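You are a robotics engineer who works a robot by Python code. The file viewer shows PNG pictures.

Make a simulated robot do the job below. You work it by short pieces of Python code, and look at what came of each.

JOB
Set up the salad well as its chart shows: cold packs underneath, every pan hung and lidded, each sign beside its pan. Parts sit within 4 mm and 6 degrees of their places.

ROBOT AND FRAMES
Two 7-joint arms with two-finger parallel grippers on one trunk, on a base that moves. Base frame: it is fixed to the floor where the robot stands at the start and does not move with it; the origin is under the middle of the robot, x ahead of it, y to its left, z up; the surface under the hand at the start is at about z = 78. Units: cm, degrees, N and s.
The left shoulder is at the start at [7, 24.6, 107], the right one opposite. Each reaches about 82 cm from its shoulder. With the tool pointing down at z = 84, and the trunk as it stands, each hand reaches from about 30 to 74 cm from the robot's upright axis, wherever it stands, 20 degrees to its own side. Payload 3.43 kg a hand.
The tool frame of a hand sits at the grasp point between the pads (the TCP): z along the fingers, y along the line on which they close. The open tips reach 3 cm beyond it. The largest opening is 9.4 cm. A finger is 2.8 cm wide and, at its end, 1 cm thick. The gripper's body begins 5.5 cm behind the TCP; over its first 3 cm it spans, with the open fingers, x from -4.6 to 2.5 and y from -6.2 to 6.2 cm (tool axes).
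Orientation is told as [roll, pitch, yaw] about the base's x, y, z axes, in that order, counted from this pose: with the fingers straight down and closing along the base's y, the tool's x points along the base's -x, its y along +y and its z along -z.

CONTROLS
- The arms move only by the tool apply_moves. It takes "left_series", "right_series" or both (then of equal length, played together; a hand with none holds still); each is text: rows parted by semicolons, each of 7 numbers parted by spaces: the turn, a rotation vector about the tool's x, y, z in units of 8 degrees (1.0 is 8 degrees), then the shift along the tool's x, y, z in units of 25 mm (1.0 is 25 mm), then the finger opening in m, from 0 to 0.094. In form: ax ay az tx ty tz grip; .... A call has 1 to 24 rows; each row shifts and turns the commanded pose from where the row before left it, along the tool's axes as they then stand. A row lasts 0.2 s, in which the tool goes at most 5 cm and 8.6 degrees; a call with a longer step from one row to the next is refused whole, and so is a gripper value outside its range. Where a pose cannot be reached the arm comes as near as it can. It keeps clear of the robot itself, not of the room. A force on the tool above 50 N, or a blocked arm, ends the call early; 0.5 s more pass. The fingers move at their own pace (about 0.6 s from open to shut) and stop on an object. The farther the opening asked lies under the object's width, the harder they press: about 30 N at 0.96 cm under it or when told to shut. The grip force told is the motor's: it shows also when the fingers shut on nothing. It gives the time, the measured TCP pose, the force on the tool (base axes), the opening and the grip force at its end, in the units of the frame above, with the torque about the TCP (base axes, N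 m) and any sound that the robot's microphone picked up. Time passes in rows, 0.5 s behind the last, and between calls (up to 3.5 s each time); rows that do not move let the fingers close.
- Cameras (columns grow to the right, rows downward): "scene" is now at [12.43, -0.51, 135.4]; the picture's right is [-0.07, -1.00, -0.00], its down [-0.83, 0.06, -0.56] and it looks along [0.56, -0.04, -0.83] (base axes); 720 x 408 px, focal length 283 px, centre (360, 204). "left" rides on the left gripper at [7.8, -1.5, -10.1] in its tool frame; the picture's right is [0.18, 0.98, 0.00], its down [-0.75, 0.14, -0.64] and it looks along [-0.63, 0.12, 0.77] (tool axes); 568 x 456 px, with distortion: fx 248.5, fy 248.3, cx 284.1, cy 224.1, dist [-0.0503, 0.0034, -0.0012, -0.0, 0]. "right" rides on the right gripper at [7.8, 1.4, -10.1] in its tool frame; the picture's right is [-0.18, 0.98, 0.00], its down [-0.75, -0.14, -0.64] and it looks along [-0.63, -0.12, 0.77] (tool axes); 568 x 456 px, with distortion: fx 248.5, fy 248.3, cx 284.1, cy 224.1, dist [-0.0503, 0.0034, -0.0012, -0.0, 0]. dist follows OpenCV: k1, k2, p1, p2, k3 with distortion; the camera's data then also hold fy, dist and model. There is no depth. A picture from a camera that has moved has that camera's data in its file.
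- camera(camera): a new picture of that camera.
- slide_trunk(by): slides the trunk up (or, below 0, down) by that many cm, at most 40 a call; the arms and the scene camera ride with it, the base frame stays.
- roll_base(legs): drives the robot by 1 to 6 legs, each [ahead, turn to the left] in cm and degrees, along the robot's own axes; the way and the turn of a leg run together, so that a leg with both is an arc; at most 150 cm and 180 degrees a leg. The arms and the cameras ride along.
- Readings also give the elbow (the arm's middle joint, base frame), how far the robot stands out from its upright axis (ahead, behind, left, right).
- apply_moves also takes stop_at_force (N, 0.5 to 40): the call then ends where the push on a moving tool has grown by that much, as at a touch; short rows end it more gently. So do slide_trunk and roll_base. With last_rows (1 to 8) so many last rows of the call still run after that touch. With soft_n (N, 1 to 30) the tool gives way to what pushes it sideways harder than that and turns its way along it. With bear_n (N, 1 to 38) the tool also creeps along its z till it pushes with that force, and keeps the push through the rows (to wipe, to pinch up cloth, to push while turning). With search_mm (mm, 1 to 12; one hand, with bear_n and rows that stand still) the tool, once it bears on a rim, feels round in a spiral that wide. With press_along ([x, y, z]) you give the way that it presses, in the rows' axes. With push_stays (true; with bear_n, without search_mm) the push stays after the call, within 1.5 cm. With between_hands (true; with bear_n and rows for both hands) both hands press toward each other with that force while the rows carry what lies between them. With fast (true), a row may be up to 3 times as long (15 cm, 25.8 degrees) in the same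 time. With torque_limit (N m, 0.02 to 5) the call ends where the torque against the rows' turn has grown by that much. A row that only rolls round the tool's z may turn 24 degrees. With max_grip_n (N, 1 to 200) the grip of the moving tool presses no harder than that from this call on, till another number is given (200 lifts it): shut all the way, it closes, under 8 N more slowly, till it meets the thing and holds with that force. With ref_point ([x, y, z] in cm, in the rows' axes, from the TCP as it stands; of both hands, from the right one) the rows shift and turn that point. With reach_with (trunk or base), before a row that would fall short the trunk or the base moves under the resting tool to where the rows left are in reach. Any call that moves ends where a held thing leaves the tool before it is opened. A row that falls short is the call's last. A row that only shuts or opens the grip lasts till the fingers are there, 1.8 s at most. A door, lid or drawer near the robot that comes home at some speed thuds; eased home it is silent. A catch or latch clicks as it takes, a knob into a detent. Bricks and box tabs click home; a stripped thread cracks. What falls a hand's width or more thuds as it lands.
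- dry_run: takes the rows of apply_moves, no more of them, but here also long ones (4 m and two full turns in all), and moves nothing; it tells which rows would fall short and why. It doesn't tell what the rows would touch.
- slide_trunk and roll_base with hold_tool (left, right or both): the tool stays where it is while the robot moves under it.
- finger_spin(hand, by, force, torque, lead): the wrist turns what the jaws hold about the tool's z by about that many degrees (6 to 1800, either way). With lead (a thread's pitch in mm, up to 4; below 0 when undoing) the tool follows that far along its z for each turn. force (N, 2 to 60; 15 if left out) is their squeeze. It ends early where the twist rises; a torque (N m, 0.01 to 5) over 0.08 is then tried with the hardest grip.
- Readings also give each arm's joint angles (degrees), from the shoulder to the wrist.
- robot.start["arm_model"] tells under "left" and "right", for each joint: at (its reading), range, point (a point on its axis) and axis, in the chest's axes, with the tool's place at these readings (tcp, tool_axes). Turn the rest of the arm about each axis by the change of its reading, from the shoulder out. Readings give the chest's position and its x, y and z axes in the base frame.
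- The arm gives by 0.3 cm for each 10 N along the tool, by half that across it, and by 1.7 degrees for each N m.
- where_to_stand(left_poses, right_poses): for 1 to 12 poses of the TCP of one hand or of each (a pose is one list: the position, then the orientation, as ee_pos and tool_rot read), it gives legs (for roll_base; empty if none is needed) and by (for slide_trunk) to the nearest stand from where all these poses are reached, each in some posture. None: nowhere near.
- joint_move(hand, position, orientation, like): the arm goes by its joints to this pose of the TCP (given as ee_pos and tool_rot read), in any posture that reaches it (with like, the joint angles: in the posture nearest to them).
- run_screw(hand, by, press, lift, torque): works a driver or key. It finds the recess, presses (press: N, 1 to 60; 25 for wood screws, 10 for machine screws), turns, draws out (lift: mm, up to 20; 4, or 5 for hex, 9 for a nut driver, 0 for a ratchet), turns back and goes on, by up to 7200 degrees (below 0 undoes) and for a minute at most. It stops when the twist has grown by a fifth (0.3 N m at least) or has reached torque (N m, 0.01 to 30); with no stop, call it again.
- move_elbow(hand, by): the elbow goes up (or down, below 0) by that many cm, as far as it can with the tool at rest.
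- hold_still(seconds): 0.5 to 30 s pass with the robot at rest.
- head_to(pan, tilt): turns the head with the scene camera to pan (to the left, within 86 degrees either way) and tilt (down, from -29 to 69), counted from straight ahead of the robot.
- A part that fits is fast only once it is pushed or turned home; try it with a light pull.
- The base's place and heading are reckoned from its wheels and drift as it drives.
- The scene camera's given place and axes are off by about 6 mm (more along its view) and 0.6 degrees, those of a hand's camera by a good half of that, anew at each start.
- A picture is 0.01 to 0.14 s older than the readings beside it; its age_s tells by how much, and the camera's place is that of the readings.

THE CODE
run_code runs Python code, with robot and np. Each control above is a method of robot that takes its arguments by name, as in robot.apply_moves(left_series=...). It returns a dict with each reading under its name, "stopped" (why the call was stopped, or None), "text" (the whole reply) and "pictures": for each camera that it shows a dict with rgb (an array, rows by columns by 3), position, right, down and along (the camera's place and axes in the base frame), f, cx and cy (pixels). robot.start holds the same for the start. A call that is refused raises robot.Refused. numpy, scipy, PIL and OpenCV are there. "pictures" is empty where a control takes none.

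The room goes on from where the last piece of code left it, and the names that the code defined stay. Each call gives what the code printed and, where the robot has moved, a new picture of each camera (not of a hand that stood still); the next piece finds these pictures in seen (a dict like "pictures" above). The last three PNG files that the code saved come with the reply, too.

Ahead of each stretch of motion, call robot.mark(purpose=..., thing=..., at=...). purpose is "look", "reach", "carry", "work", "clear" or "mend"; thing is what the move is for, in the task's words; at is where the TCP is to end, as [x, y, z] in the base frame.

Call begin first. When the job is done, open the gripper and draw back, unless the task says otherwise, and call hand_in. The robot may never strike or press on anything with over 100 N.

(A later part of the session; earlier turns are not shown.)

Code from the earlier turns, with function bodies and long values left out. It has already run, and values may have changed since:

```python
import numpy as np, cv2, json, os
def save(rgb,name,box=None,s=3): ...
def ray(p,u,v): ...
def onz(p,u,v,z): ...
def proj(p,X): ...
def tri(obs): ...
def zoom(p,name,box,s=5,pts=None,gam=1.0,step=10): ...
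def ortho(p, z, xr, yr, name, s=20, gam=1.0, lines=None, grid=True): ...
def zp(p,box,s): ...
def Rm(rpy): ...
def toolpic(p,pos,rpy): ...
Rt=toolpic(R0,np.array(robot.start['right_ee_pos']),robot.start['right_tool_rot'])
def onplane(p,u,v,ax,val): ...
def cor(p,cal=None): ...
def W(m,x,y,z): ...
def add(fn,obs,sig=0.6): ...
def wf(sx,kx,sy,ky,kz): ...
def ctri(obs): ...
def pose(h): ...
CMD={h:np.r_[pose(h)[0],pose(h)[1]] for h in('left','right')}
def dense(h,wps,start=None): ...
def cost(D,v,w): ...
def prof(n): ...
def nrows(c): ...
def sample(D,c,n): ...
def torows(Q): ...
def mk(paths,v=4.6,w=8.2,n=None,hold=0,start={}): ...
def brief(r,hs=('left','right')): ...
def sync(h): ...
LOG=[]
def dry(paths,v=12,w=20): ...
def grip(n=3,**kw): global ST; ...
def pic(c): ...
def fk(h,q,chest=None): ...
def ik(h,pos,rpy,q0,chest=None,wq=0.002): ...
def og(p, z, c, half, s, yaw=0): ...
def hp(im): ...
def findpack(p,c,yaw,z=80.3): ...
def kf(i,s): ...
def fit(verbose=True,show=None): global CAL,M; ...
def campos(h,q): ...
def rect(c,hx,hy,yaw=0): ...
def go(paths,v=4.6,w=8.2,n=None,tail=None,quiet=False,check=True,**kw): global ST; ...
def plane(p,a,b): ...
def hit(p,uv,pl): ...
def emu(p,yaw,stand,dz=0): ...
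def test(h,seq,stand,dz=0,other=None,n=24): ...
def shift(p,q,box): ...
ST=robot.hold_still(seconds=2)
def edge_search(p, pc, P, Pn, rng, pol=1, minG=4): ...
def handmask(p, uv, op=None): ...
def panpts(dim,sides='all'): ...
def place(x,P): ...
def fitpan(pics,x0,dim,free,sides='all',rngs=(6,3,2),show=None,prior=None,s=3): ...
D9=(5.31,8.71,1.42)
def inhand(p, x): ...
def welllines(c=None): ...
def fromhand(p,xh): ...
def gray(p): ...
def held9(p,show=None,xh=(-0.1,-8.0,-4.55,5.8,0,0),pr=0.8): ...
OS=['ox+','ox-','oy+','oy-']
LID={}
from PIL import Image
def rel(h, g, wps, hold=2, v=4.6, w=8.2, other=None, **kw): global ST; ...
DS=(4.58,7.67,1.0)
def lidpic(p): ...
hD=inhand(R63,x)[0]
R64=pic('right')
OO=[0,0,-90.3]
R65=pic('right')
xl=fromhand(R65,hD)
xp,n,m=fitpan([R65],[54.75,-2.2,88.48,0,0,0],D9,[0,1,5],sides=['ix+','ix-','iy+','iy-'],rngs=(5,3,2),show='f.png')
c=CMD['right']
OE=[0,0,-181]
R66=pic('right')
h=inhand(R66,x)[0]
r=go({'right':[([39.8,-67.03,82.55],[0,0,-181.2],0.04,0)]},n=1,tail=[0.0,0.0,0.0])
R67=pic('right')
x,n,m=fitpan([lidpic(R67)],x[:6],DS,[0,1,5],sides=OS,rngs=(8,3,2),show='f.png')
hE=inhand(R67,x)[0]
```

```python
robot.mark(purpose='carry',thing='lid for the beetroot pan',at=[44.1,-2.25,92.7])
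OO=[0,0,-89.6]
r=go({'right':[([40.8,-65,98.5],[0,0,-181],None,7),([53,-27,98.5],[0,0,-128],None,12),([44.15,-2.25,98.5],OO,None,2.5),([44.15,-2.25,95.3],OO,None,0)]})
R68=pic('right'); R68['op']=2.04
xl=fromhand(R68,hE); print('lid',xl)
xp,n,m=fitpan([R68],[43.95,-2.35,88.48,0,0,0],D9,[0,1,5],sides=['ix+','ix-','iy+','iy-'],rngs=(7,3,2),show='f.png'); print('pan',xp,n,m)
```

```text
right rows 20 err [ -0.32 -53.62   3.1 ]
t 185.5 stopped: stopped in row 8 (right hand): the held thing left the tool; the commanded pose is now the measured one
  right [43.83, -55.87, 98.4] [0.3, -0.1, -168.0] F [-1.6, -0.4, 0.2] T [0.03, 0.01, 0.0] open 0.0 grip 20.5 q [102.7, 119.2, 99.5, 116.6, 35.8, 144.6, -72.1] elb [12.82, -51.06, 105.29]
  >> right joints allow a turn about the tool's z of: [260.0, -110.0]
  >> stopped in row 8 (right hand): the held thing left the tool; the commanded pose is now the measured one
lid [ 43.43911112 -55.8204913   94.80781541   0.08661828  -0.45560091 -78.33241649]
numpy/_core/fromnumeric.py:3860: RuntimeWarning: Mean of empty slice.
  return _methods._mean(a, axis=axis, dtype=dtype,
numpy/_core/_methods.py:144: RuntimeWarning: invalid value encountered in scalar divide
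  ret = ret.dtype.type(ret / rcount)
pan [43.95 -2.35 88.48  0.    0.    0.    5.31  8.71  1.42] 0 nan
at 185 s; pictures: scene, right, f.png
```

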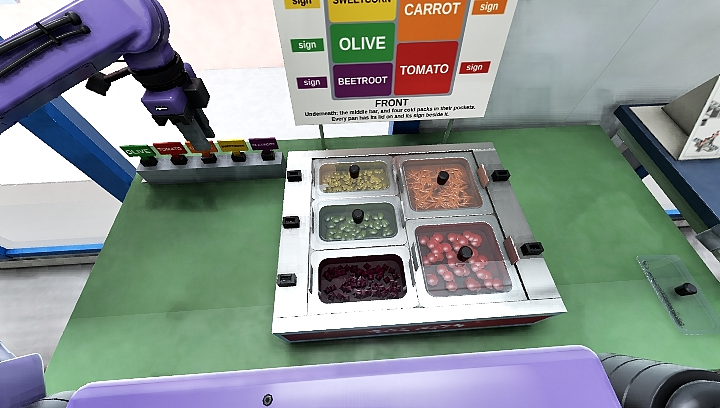

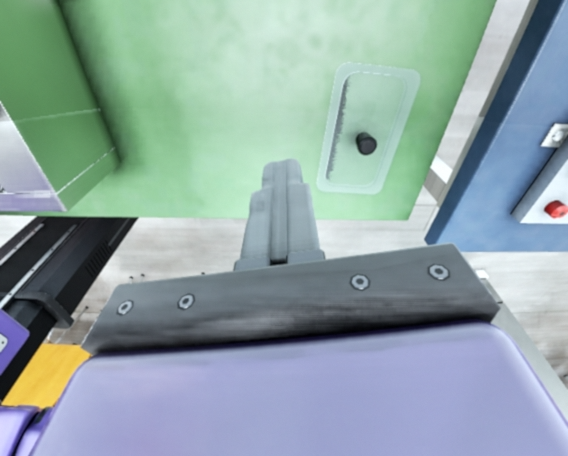

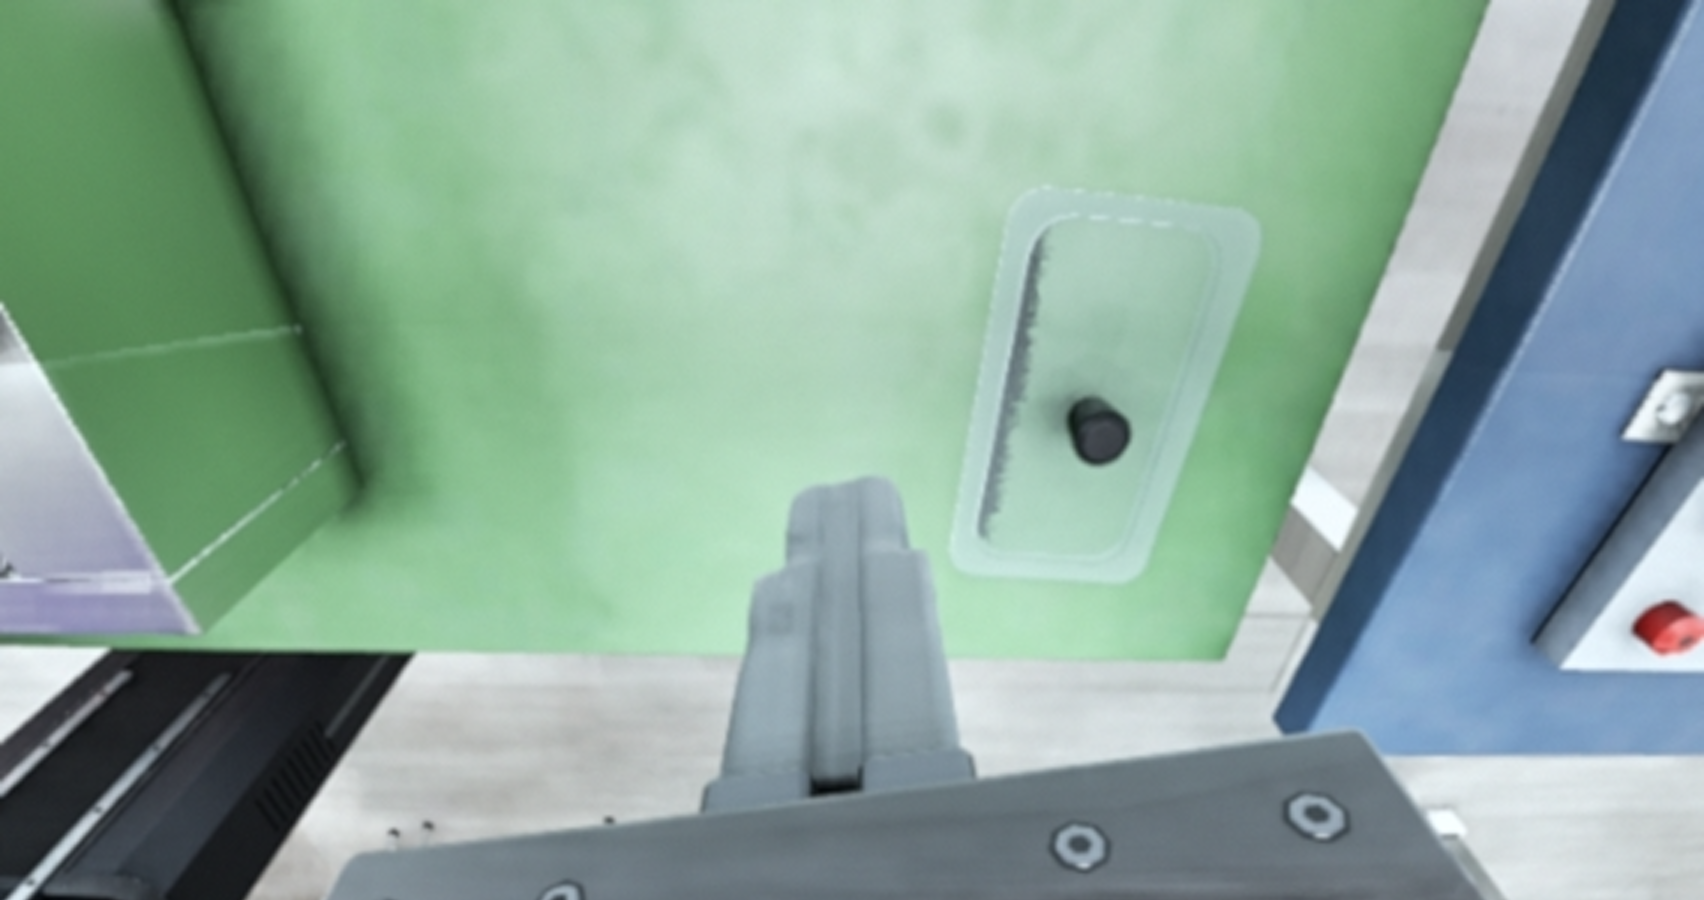

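```python
print(LOG[-1]['text'])
R69=pic('right'); R69['op']=0.0
print('knob',onz(cor(R69),1103/3-.5,440/3-.5,81.2))
k=onz(cor(R69),1103/3-.5,440/3-.5,81.2)
x,n,m=fitpan([lidpic(R69)],[k[0],k[1],78.92,0,0,-91],DS,[0,1,5],sides=OS,rngs=(6,4,3,2),show='f.png'); print(x,n,m)
ortho(cor(R69),78.92,(30,52),(-75,-55),'o.png',s=40,lines=[rect(x[:2],4.58,7.67,x[5])])
zoom(R67,'z1.png',(240,140,330,230),10)
```

```text
clock: 185.5
left_ee_pos: [69.78, 25.68, 99.18]
left_tool_rot: [0.6, 0.1, -90.1]
left_force: [-0.5, -0.2, 0.4]
left_ft_torque: [0.04, 0.02, -0.01]
left_opening: 2.11
left_finger_force: 0.1
left_joint angles: [109.2, 52.6, 82.4, 94.7, -37.8, -118.8, -7.9]
left_elbow: [43.1, 45.9, 113.38]
right_ee_pos: [43.83, -55.87, 98.4]
right_tool_rot: [0.3, -0.1, -168.0]
right_force: [-1.6, -0.4, 0.2]
right_ft_torque: [0.03, 0.01, 0.0]
right_opening: 0.0
right_finger_force: 20.5
right_joint angles: [102.7, 119.2, 99.5, 116.6, 35.8, 144.6, -72.1]
right_elbow: [12.82, -51.06, 105.29]
right joints allow a turn about the tool's z of: [260.0, -110.0]
trunk travel left (down, up): [-65.4, 18.6]
robot x, y, heading: [17.16, 0.25, 0.2]
stands out: [57.6, 27.2, 52.7, 61.5]
chest position: [17.2, -0.14, 107.36]
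chest axes: [[1.0, 0.0006, 0.001], [-0.0006, 1.0, 0.0018], [-0.001, -0.0018, 1.0]]
head pan, tilt: [-4.1, 58.0]
stopped in row 8 (right hand): the held thing left the tool; the commanded pose is now the measured one
knob [ 40.29743964 -65.27994019  81.2       ]
[ 40.36597778 -65.20569112  78.92         0.           0.         -93.13370778   4.58         7.67         1.        ] 95 0.42909765115158865
at 185 s; pictures: f.png, o.png, z1.png
```

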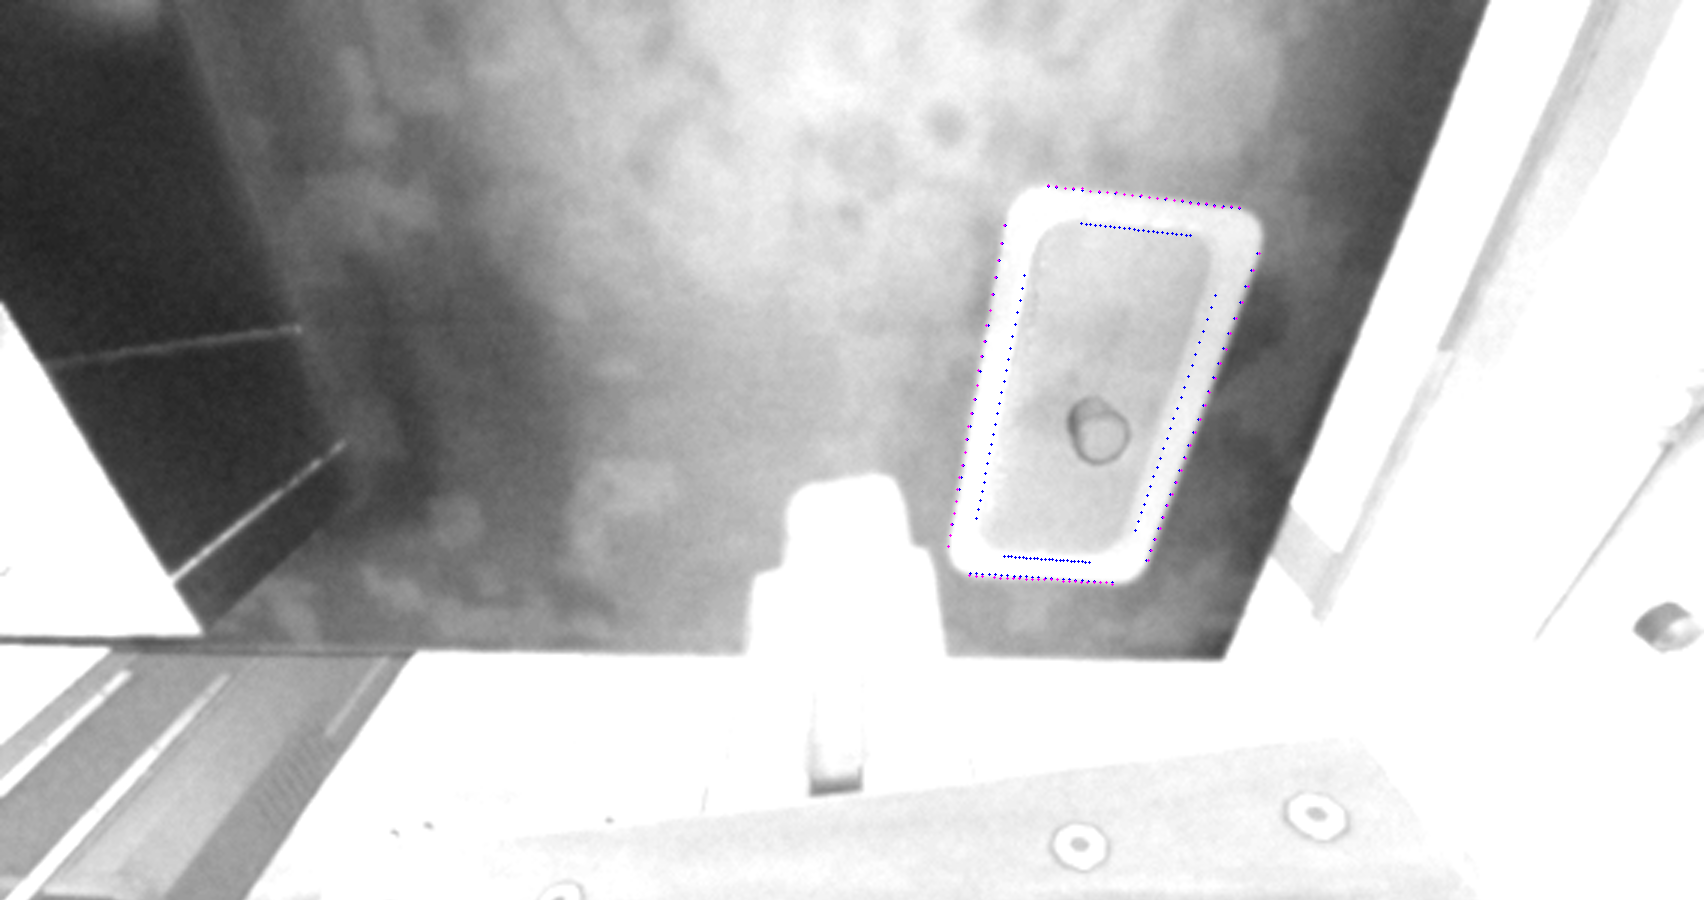

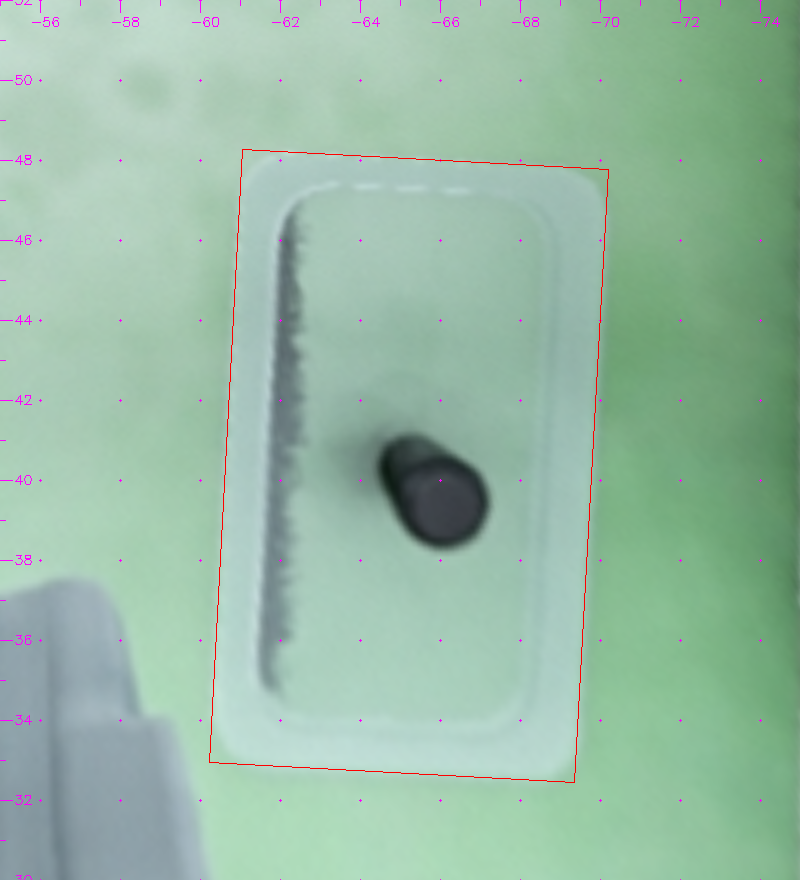

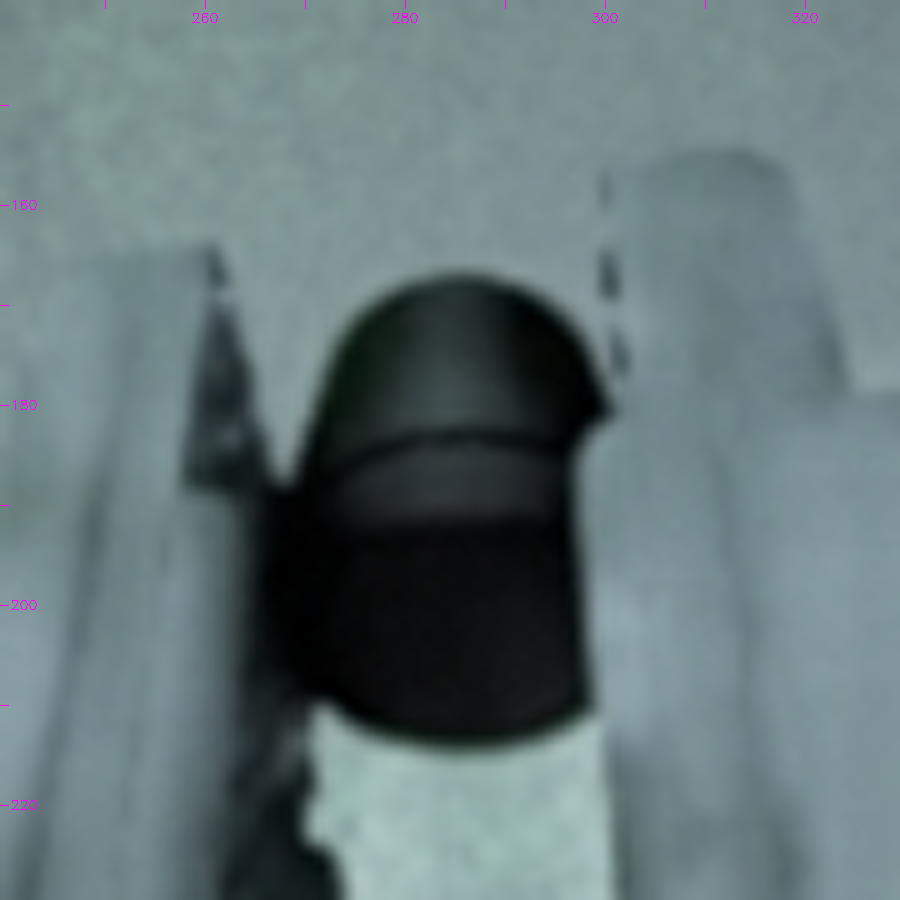

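```python
q=cor(Rt)
for xx in (0.4,0,-0.4): print(xx,proj(q,[[xx,0,1.5],[xx,0,3.0]]).round(1).tolist())
LID['E']=x
robot.mark(purpose='mend',thing='lid for the beetroot pan',at=[40.2,-65.25,82.55])
OE=[0,0,-183.2]
r=go({'right':[([40.0,-65.25,90],OE,0.04,3),([40.0,-65.25,85.5],OE,0.04,0)]})
R70=pic('right'); R70['op']=4.0
x,n,m=fitpan([lidpic(R70)],x[:6],DS,[0,1,5],sides=OS,rngs=(8,3,2),show='f.png'); print(x,n,m,inhand(R70,x))
x2,n,m=fitpan([lidpic(R70)],x[:6],DS,[0,1,2,3,4,5],sides=OS,rngs=(3,2)); print(x2,n,m)
```

```text
0.4 [[281.8, 190.8], [282.0, 177.0]]
0 [[283.2, 197.0], [283.3, 182.9]]
-0.4 [[284.6, 203.0], [284.5, 188.7]]
right rows 5 err [0.05 0.23 0.01]
t 187.0 stopped: None
  right [40.05, -65.02, 85.51] [0.0, 0.1, 177.0] F [-0.7, -0.3, -0.2] T [-0.02, -0.01, 0.03] open 3.99 grip 0.0 q [114.7, 127.5, 75.3, 103.4, 34.8, 121.8, -62.0] elb [10.33, -49.09, 100.43]
  >> right joints allow a turn about the tool's z of: [270.0, -120.0]
[ 40.28249624 -65.56722883  78.92         0.           0.         -92.85671028   4.58         7.67         1.        ] 61 0.2135022261188809 (array([-0.4287995 ,  0.4605353 , -6.61563058, -0.07590223,  0.06348382, 90.10228547]), array([ 39.86957522, -65.07726702,  85.53442756,   0.06334822,   0.07601544, 177.04100422]))
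[ 40.2873999  -65.56880135  78.90606338  -0.28344288   0.01136603 -92.83267491   4.58         7.67         1.        ] 61 0.1711646094164484
at 187 s; pictures: scene, right, f.png
```

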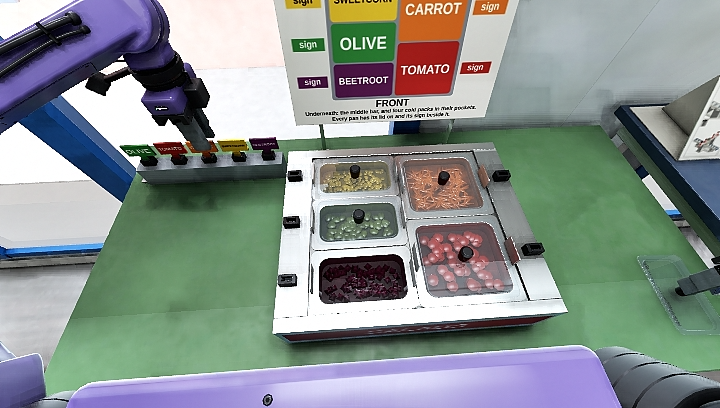

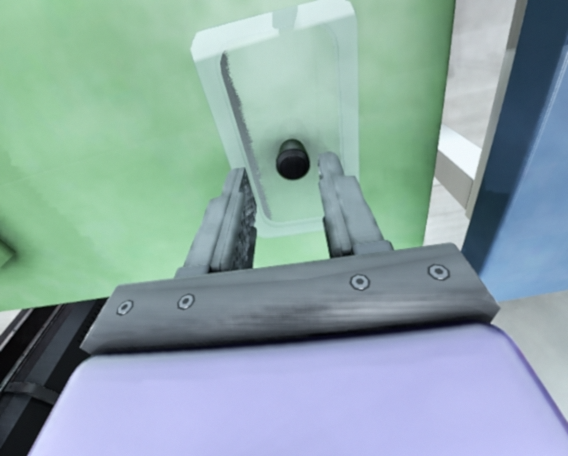

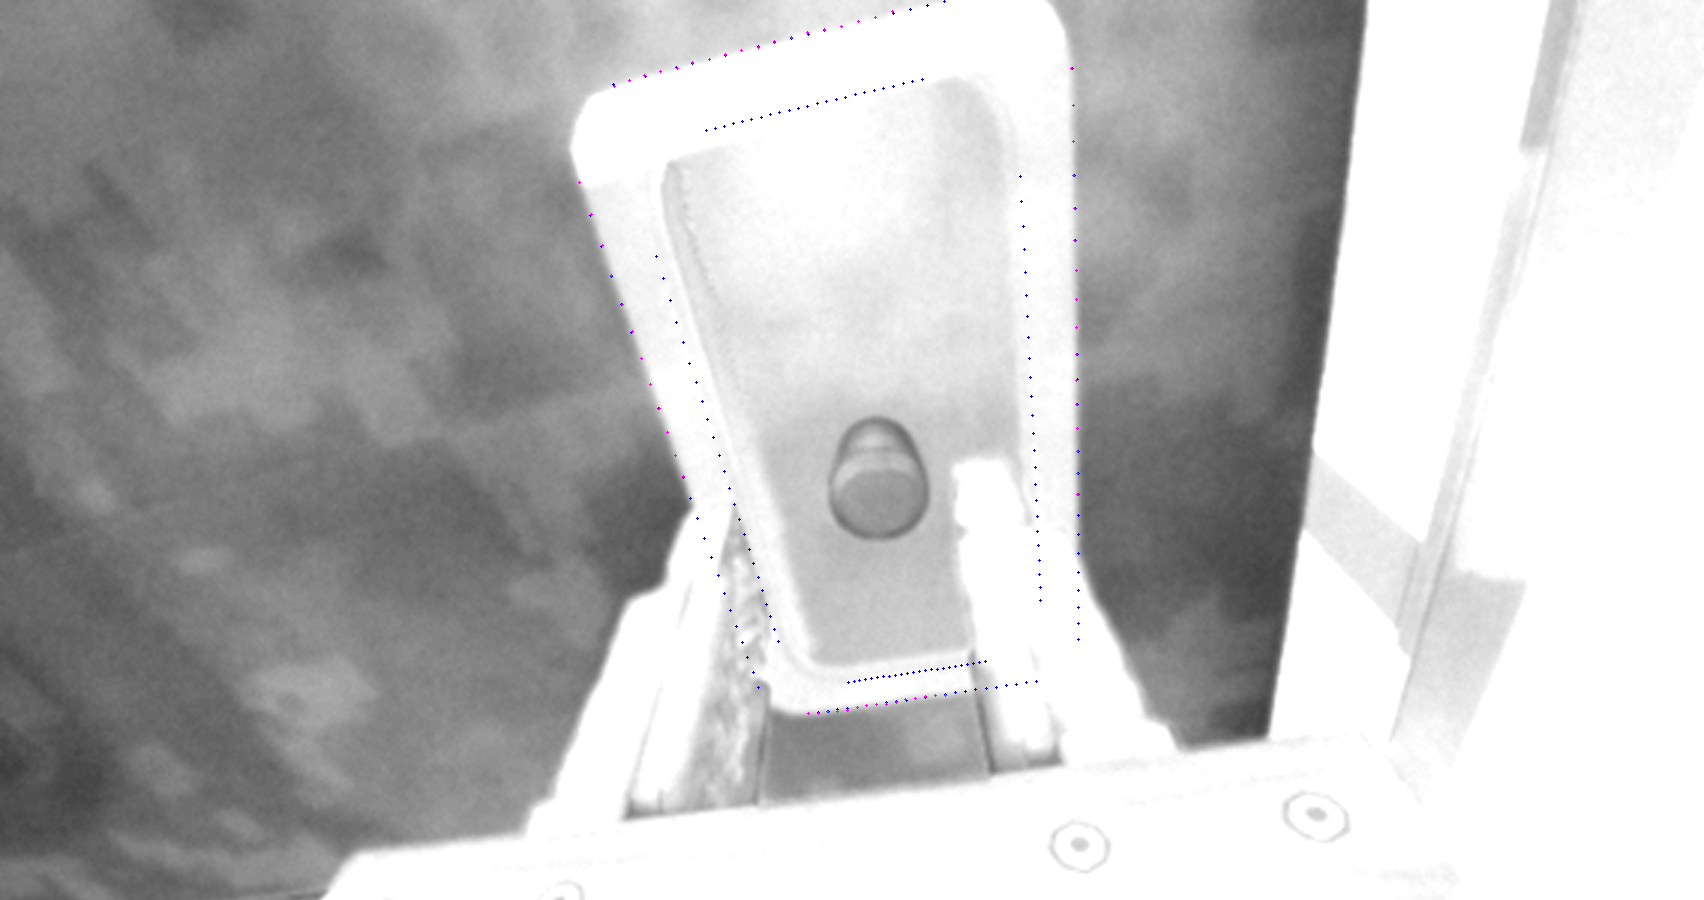

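```python
OE=[0,0,-183.0]
r=go({'right':[([40.2,-65.8,84.3],OE,0.04,0.5),([40.2,-65.8,82.48],OE,0.04,0)]},n=3,tail=[None,0.0,0.0,0.0,0.0])
R71=pic('right'); R71['op']=ST['right_opening']
x,n,m=fitpan([lidpic(R71)],x[:6],DS,[0,1,5],sides=OS,rngs=(8,3,2),show='f.png'); hE=inhand(R71,x)[0]; print(x,n,m,hE)
```

```text
right rows 8 err [0.03 0.09 0.1 ]
t 189.1 stopped: None
  right [40.23, -65.71, 82.58] [0.1, 0.1, 177.4] F [0.0, -1.5, 0.3] T [-0.05, -0.01, 0.0] open 2.03 grip 30.5 q [117.4, 127.7, 69.9, 101.0, 35.2, 116.8, -61.0] elb [11.07, -49.13, 99.55]
  >> right joints allow a turn about the tool's z of: [280.0, -120.0]
[ 40.23490643 -65.67278409  78.92         0.           0.         -93.06157287   4.58         7.67         1.        ] 59 0.24303520157725994 [-0.16330708 -0.10285333 -3.63921019 -0.25930507  0.09562708 89.55175154]
at 189 s; pictures: scene, right, f.png
```

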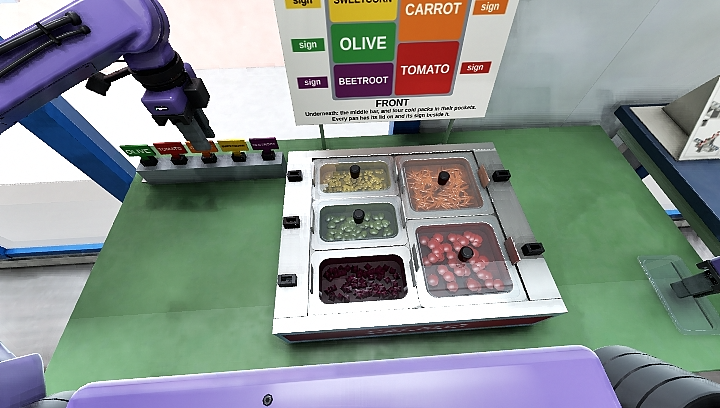

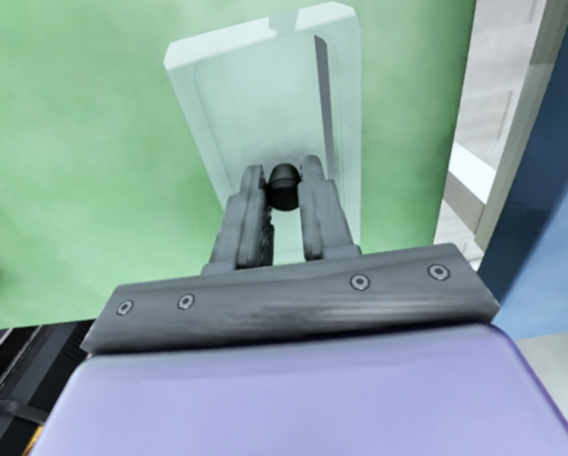

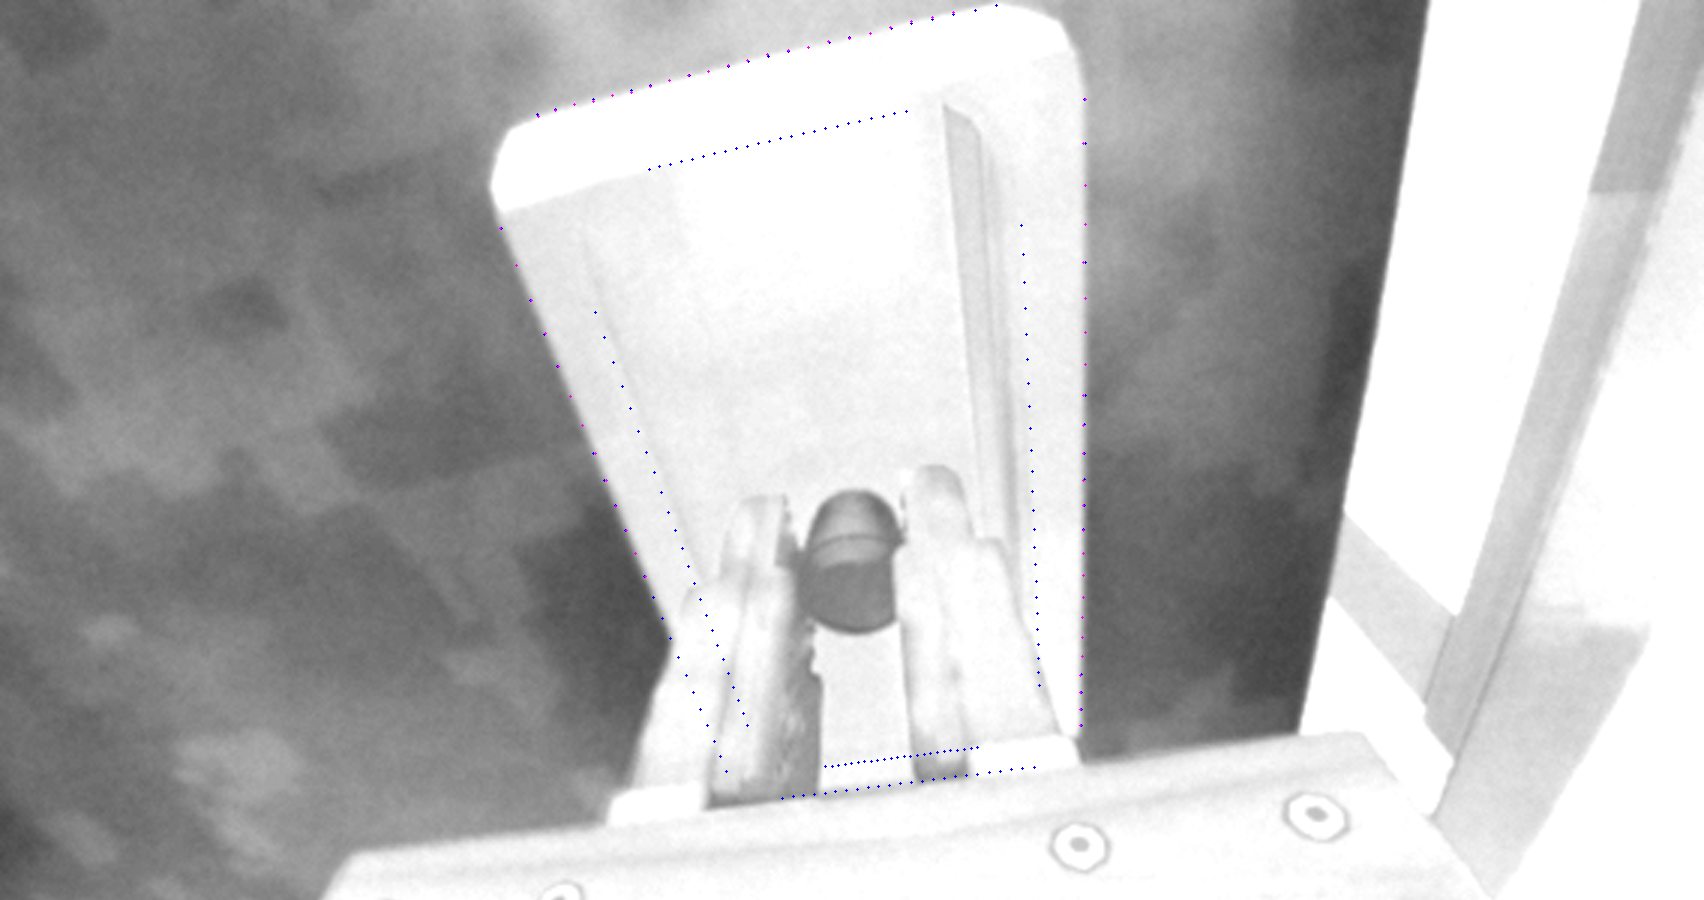

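```python
robot.mark(purpose='carry',thing='lid for the beetroot pan',at=[44.1,-2.5,92.7])
r=go({'right':[([40.6,-65.2,87],OE,None,3),([45,-56,91],[0,0,-175],None,0)]},v=2.8)
R72=pic('right'); R72['op']=ST['right_opening']
xl=fromhand(R72,hE)
x,n,m=fitpan([lidpic(R72)],xl,DS,[0,1,2,3,4,5],sides=OS,rngs=(4,3,2),show='f.png'); h2=inhand(R72,x)[0]; print(n,m,h2,hE)
```

```text
right rows 8 err [0.06 0.04 0.16]
t 191.2 stopped: None
  right [45.06, -55.96, 91.16] [0.2, -0.1, -174.8] F [0.3, 0.8, -0.7] T [0.0, 0.0, 0.0] open 2.03 grip 29.7 q [112.4, 121.3, 80.9, 117.5, 36.1, 131.5, -56.8] elb [13.06, -50.55, 102.06]
  >> right joints allow a turn about the tool's z of: [250.0, -130.0]
46 0.11513837733066482 [ -0.14951087  -0.4675797   -2.55222968   0.62580644 -19.15805532  89.54364114] [-0.16330708 -0.10285333 -3.63921019 -0.25930507  0.09562708 89.55175154]
at 191 s; pictures: scene, right, f.png
```

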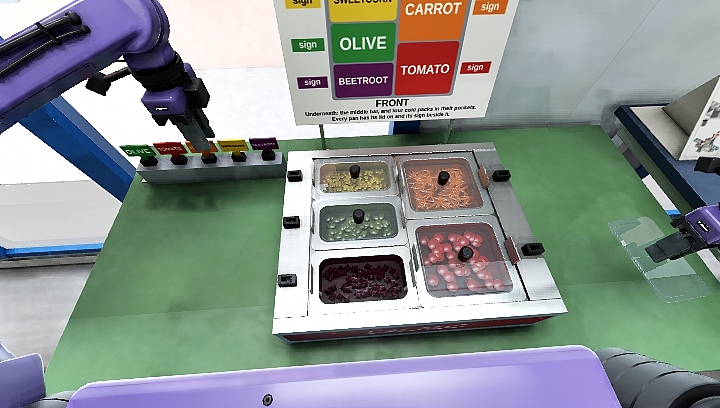

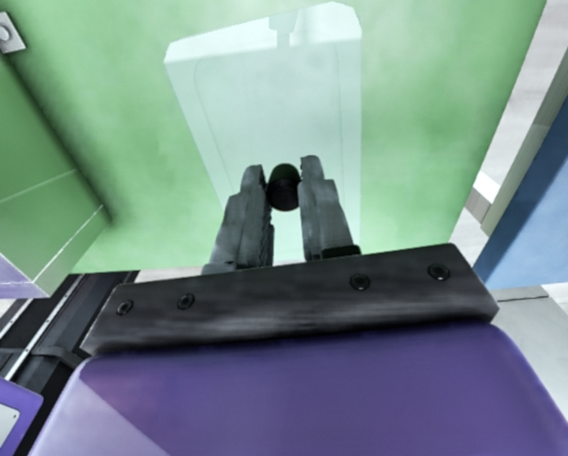

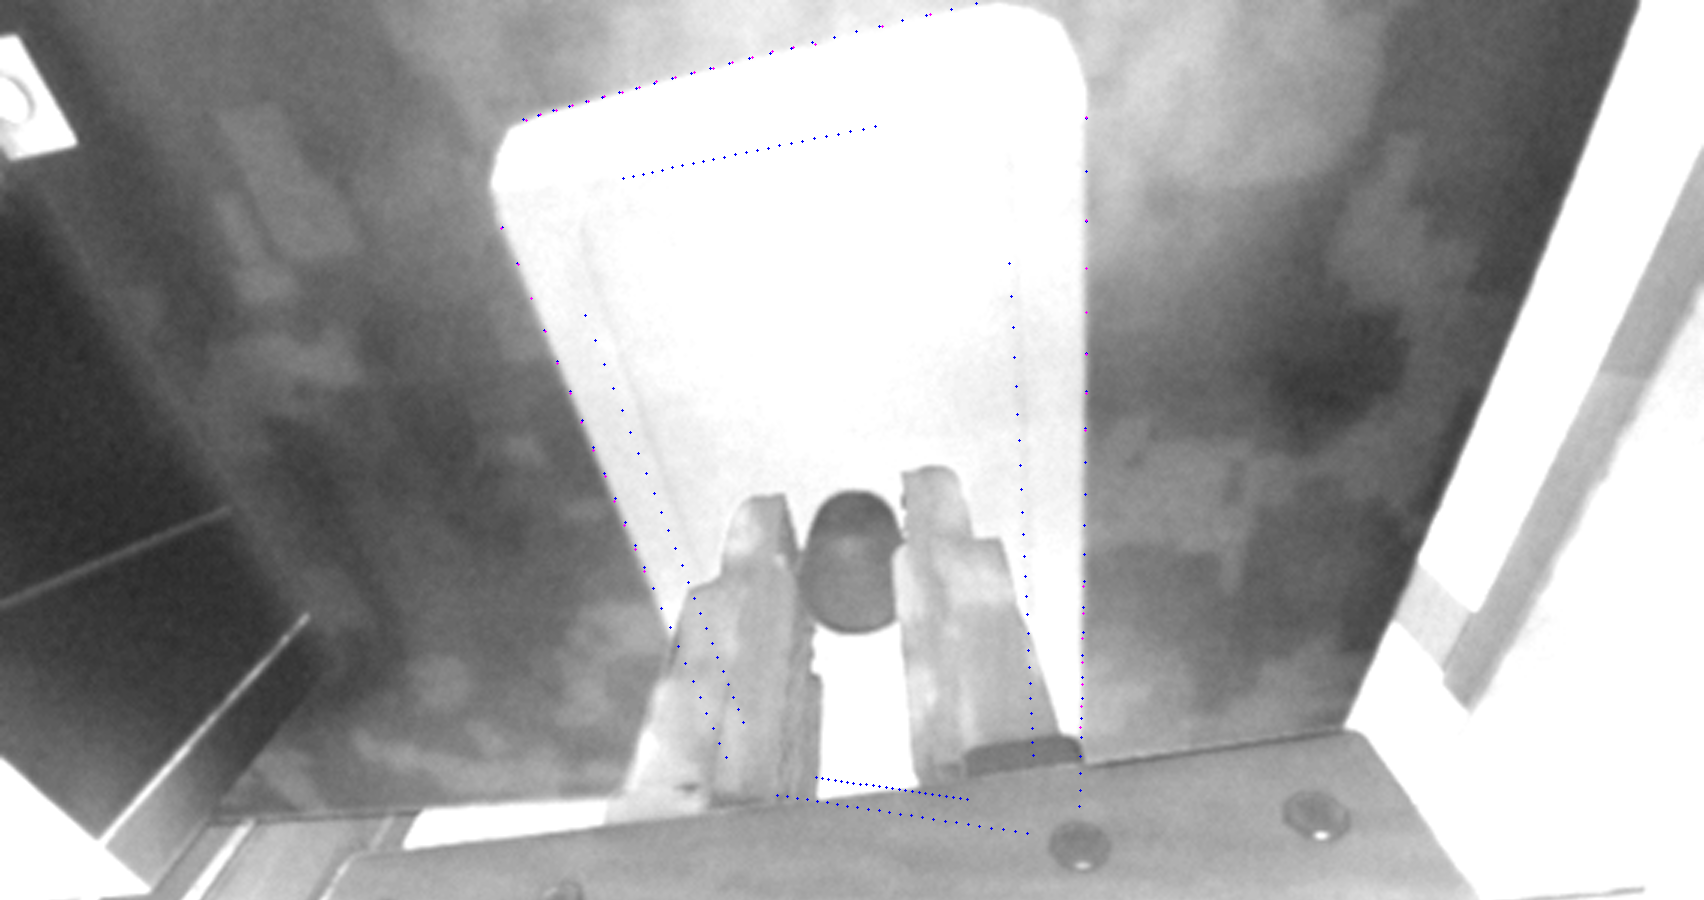

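```python
OO=[0,0,-89.6]
r=go({'right':[([49.5,-48,98.5],[0,0,-163],None,4),([53,-26,98.5],[0,0,-128],None,10),([44.15,-2.5,98.5],OO,None,2.5),([44.15,-2.5,95.3],OO,None,0)]},v=3.8)
R73=pic('right'); R73['op']=2.04
xl=fromhand(R73,hE); print('lid',xl)
xp,n,m=fitpan([R73],[43.95,-2.35,88.48,0,0,0],D9,[0,1,5],sides=['ix+','ix-','iy+','iy-'],rngs=(7,3,2),show='f.png'); print('pan',xp,n,m)
```

```text
right rows 18 err [-0.27  0.12  0.06]
t 195.4 stopped: None
  right [43.88, -2.38, 95.36] [0.3, -0.1, -89.5] F [-0.4, 0.3, -0.9] T [-0.04, 0.02, 0.0] open 2.06 grip 30.3 q [108.6, 27.6, 91.2, 133.2, 75.9, 103.9, -17.9] elb [49.98, -35.13, 115.66]
  >> right joints allow a turn about the tool's z of: [220.0, -150.0]
lid [43.81771897 -2.16998244 91.81631009 -0.28258622 -0.1249422   0.15516274]
pan [43.87383102 -2.3708139  88.48        0.          0.          0.31517055  5.31        8.71        1.42      ] 60 0.33703902961158216
at 195 s; pictures: scene, right, f.png
```

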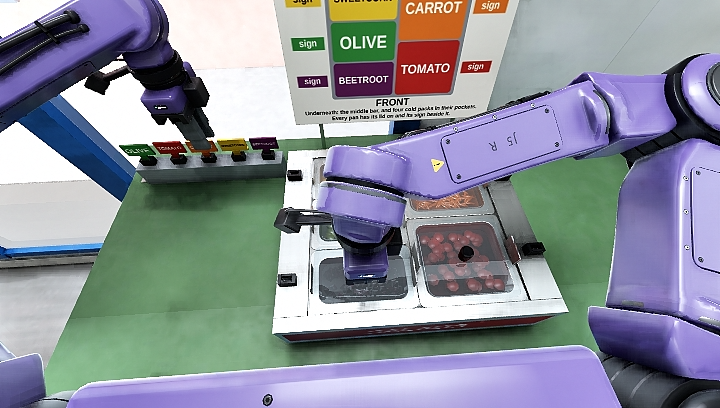

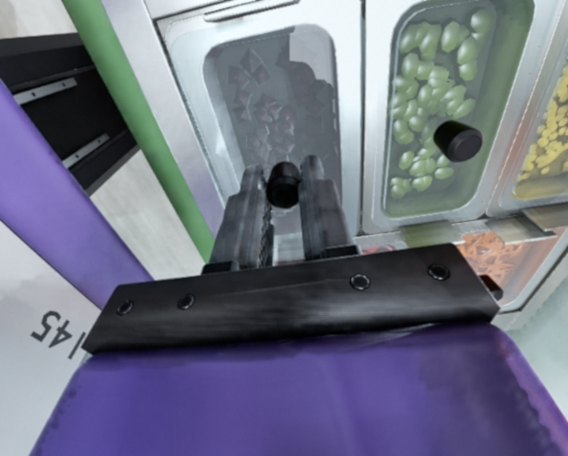

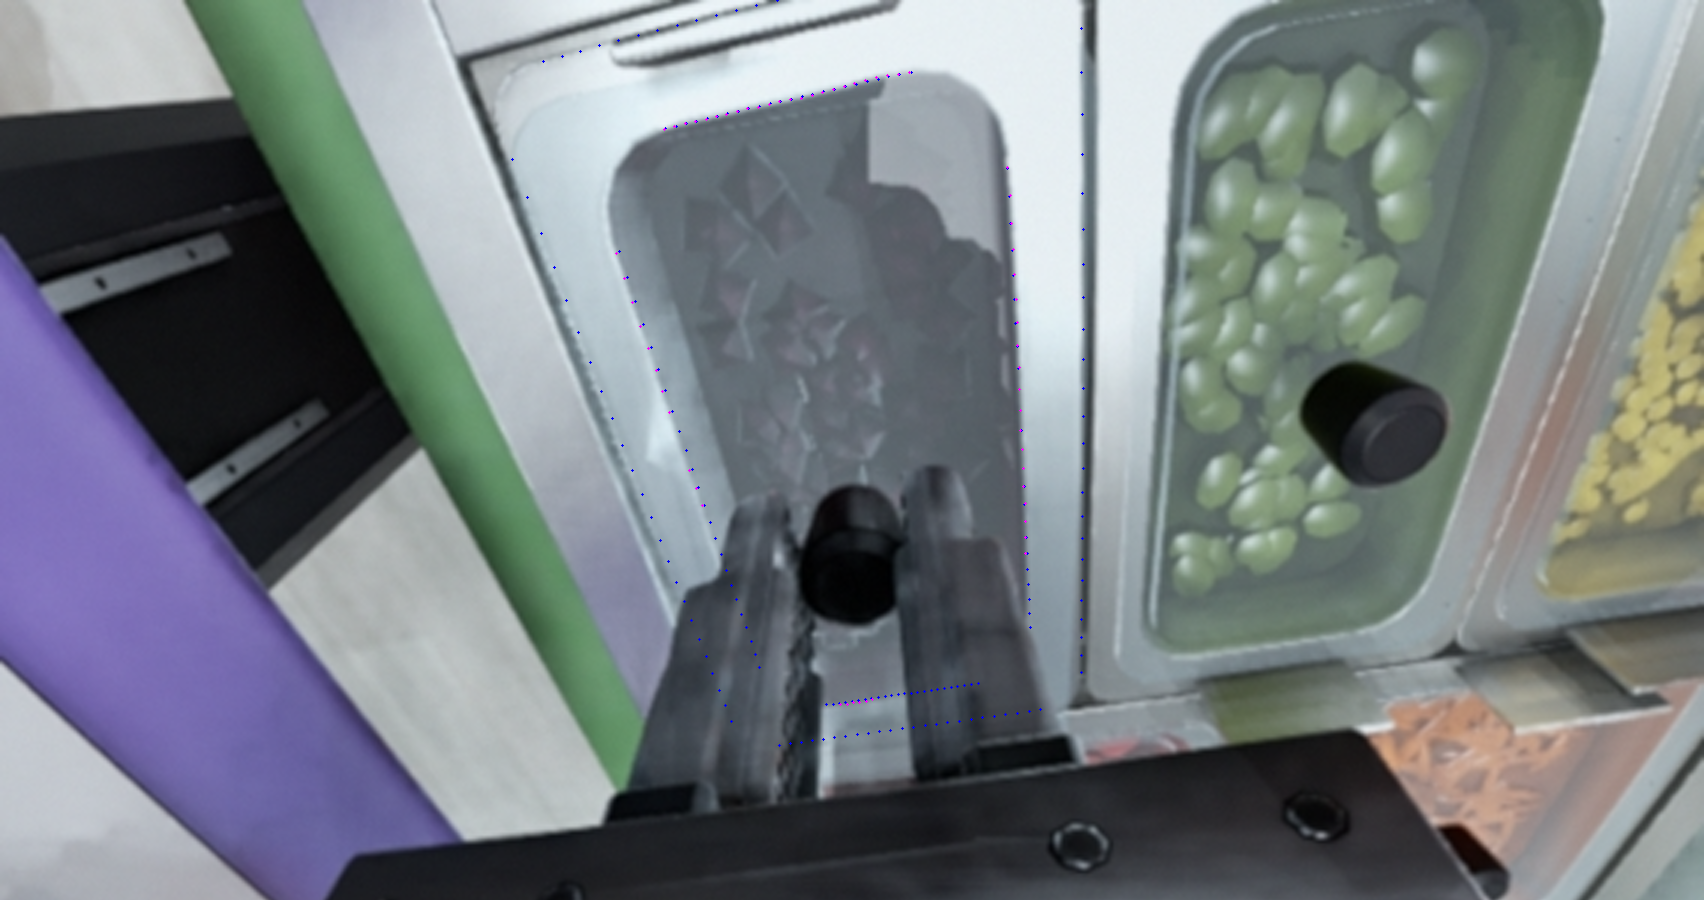

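```python
def enh(p,k=10,s=3):
    a=cv2.GaussianBlur(np.asarray(p['rgb']).astype(np.float32),(0,0),0.6)
    b=np.clip(128+k*(a[...,2]-a[...,0]),0,255).astype(np.uint8)
    return cv2.resize(b,None,fx=s,fy=s,interpolation=cv2.INTER_CUBIC)
def over(p,x,dim,im,s=3,col=(255,0,0)):
    P,_,_=panpts(dim,OS); uv=proj(cor(p),place(np.r_[x[:6],dim],P))
    for u,v in uv: cv2.circle(im,(int((u+.5)*s),int((v+.5)*s)),2,col,-1)
    return im
im=np.dstack([enh(R73)]*3).copy(); over(R73,xl,DS,im); Image.fromarray(im[:900,300:1300]).save('e.png')
a=np.hstack([cv2.resize((255*(np.asarray(p['rgb'])[145:225,250:320]/255.)**0.5).astype(np.uint8),None,fx=8,fy=8,interpolation=cv2.INTER_CUBIC) for p in (R72,R73,R64)]); Image.fromarray(a).save('k.png')
S73=pic('scene'); zoom(S73,'z.png',(295,235,435,320),9)
```

```text
at 195 s; pictures: e.png, k.png, z.png
```

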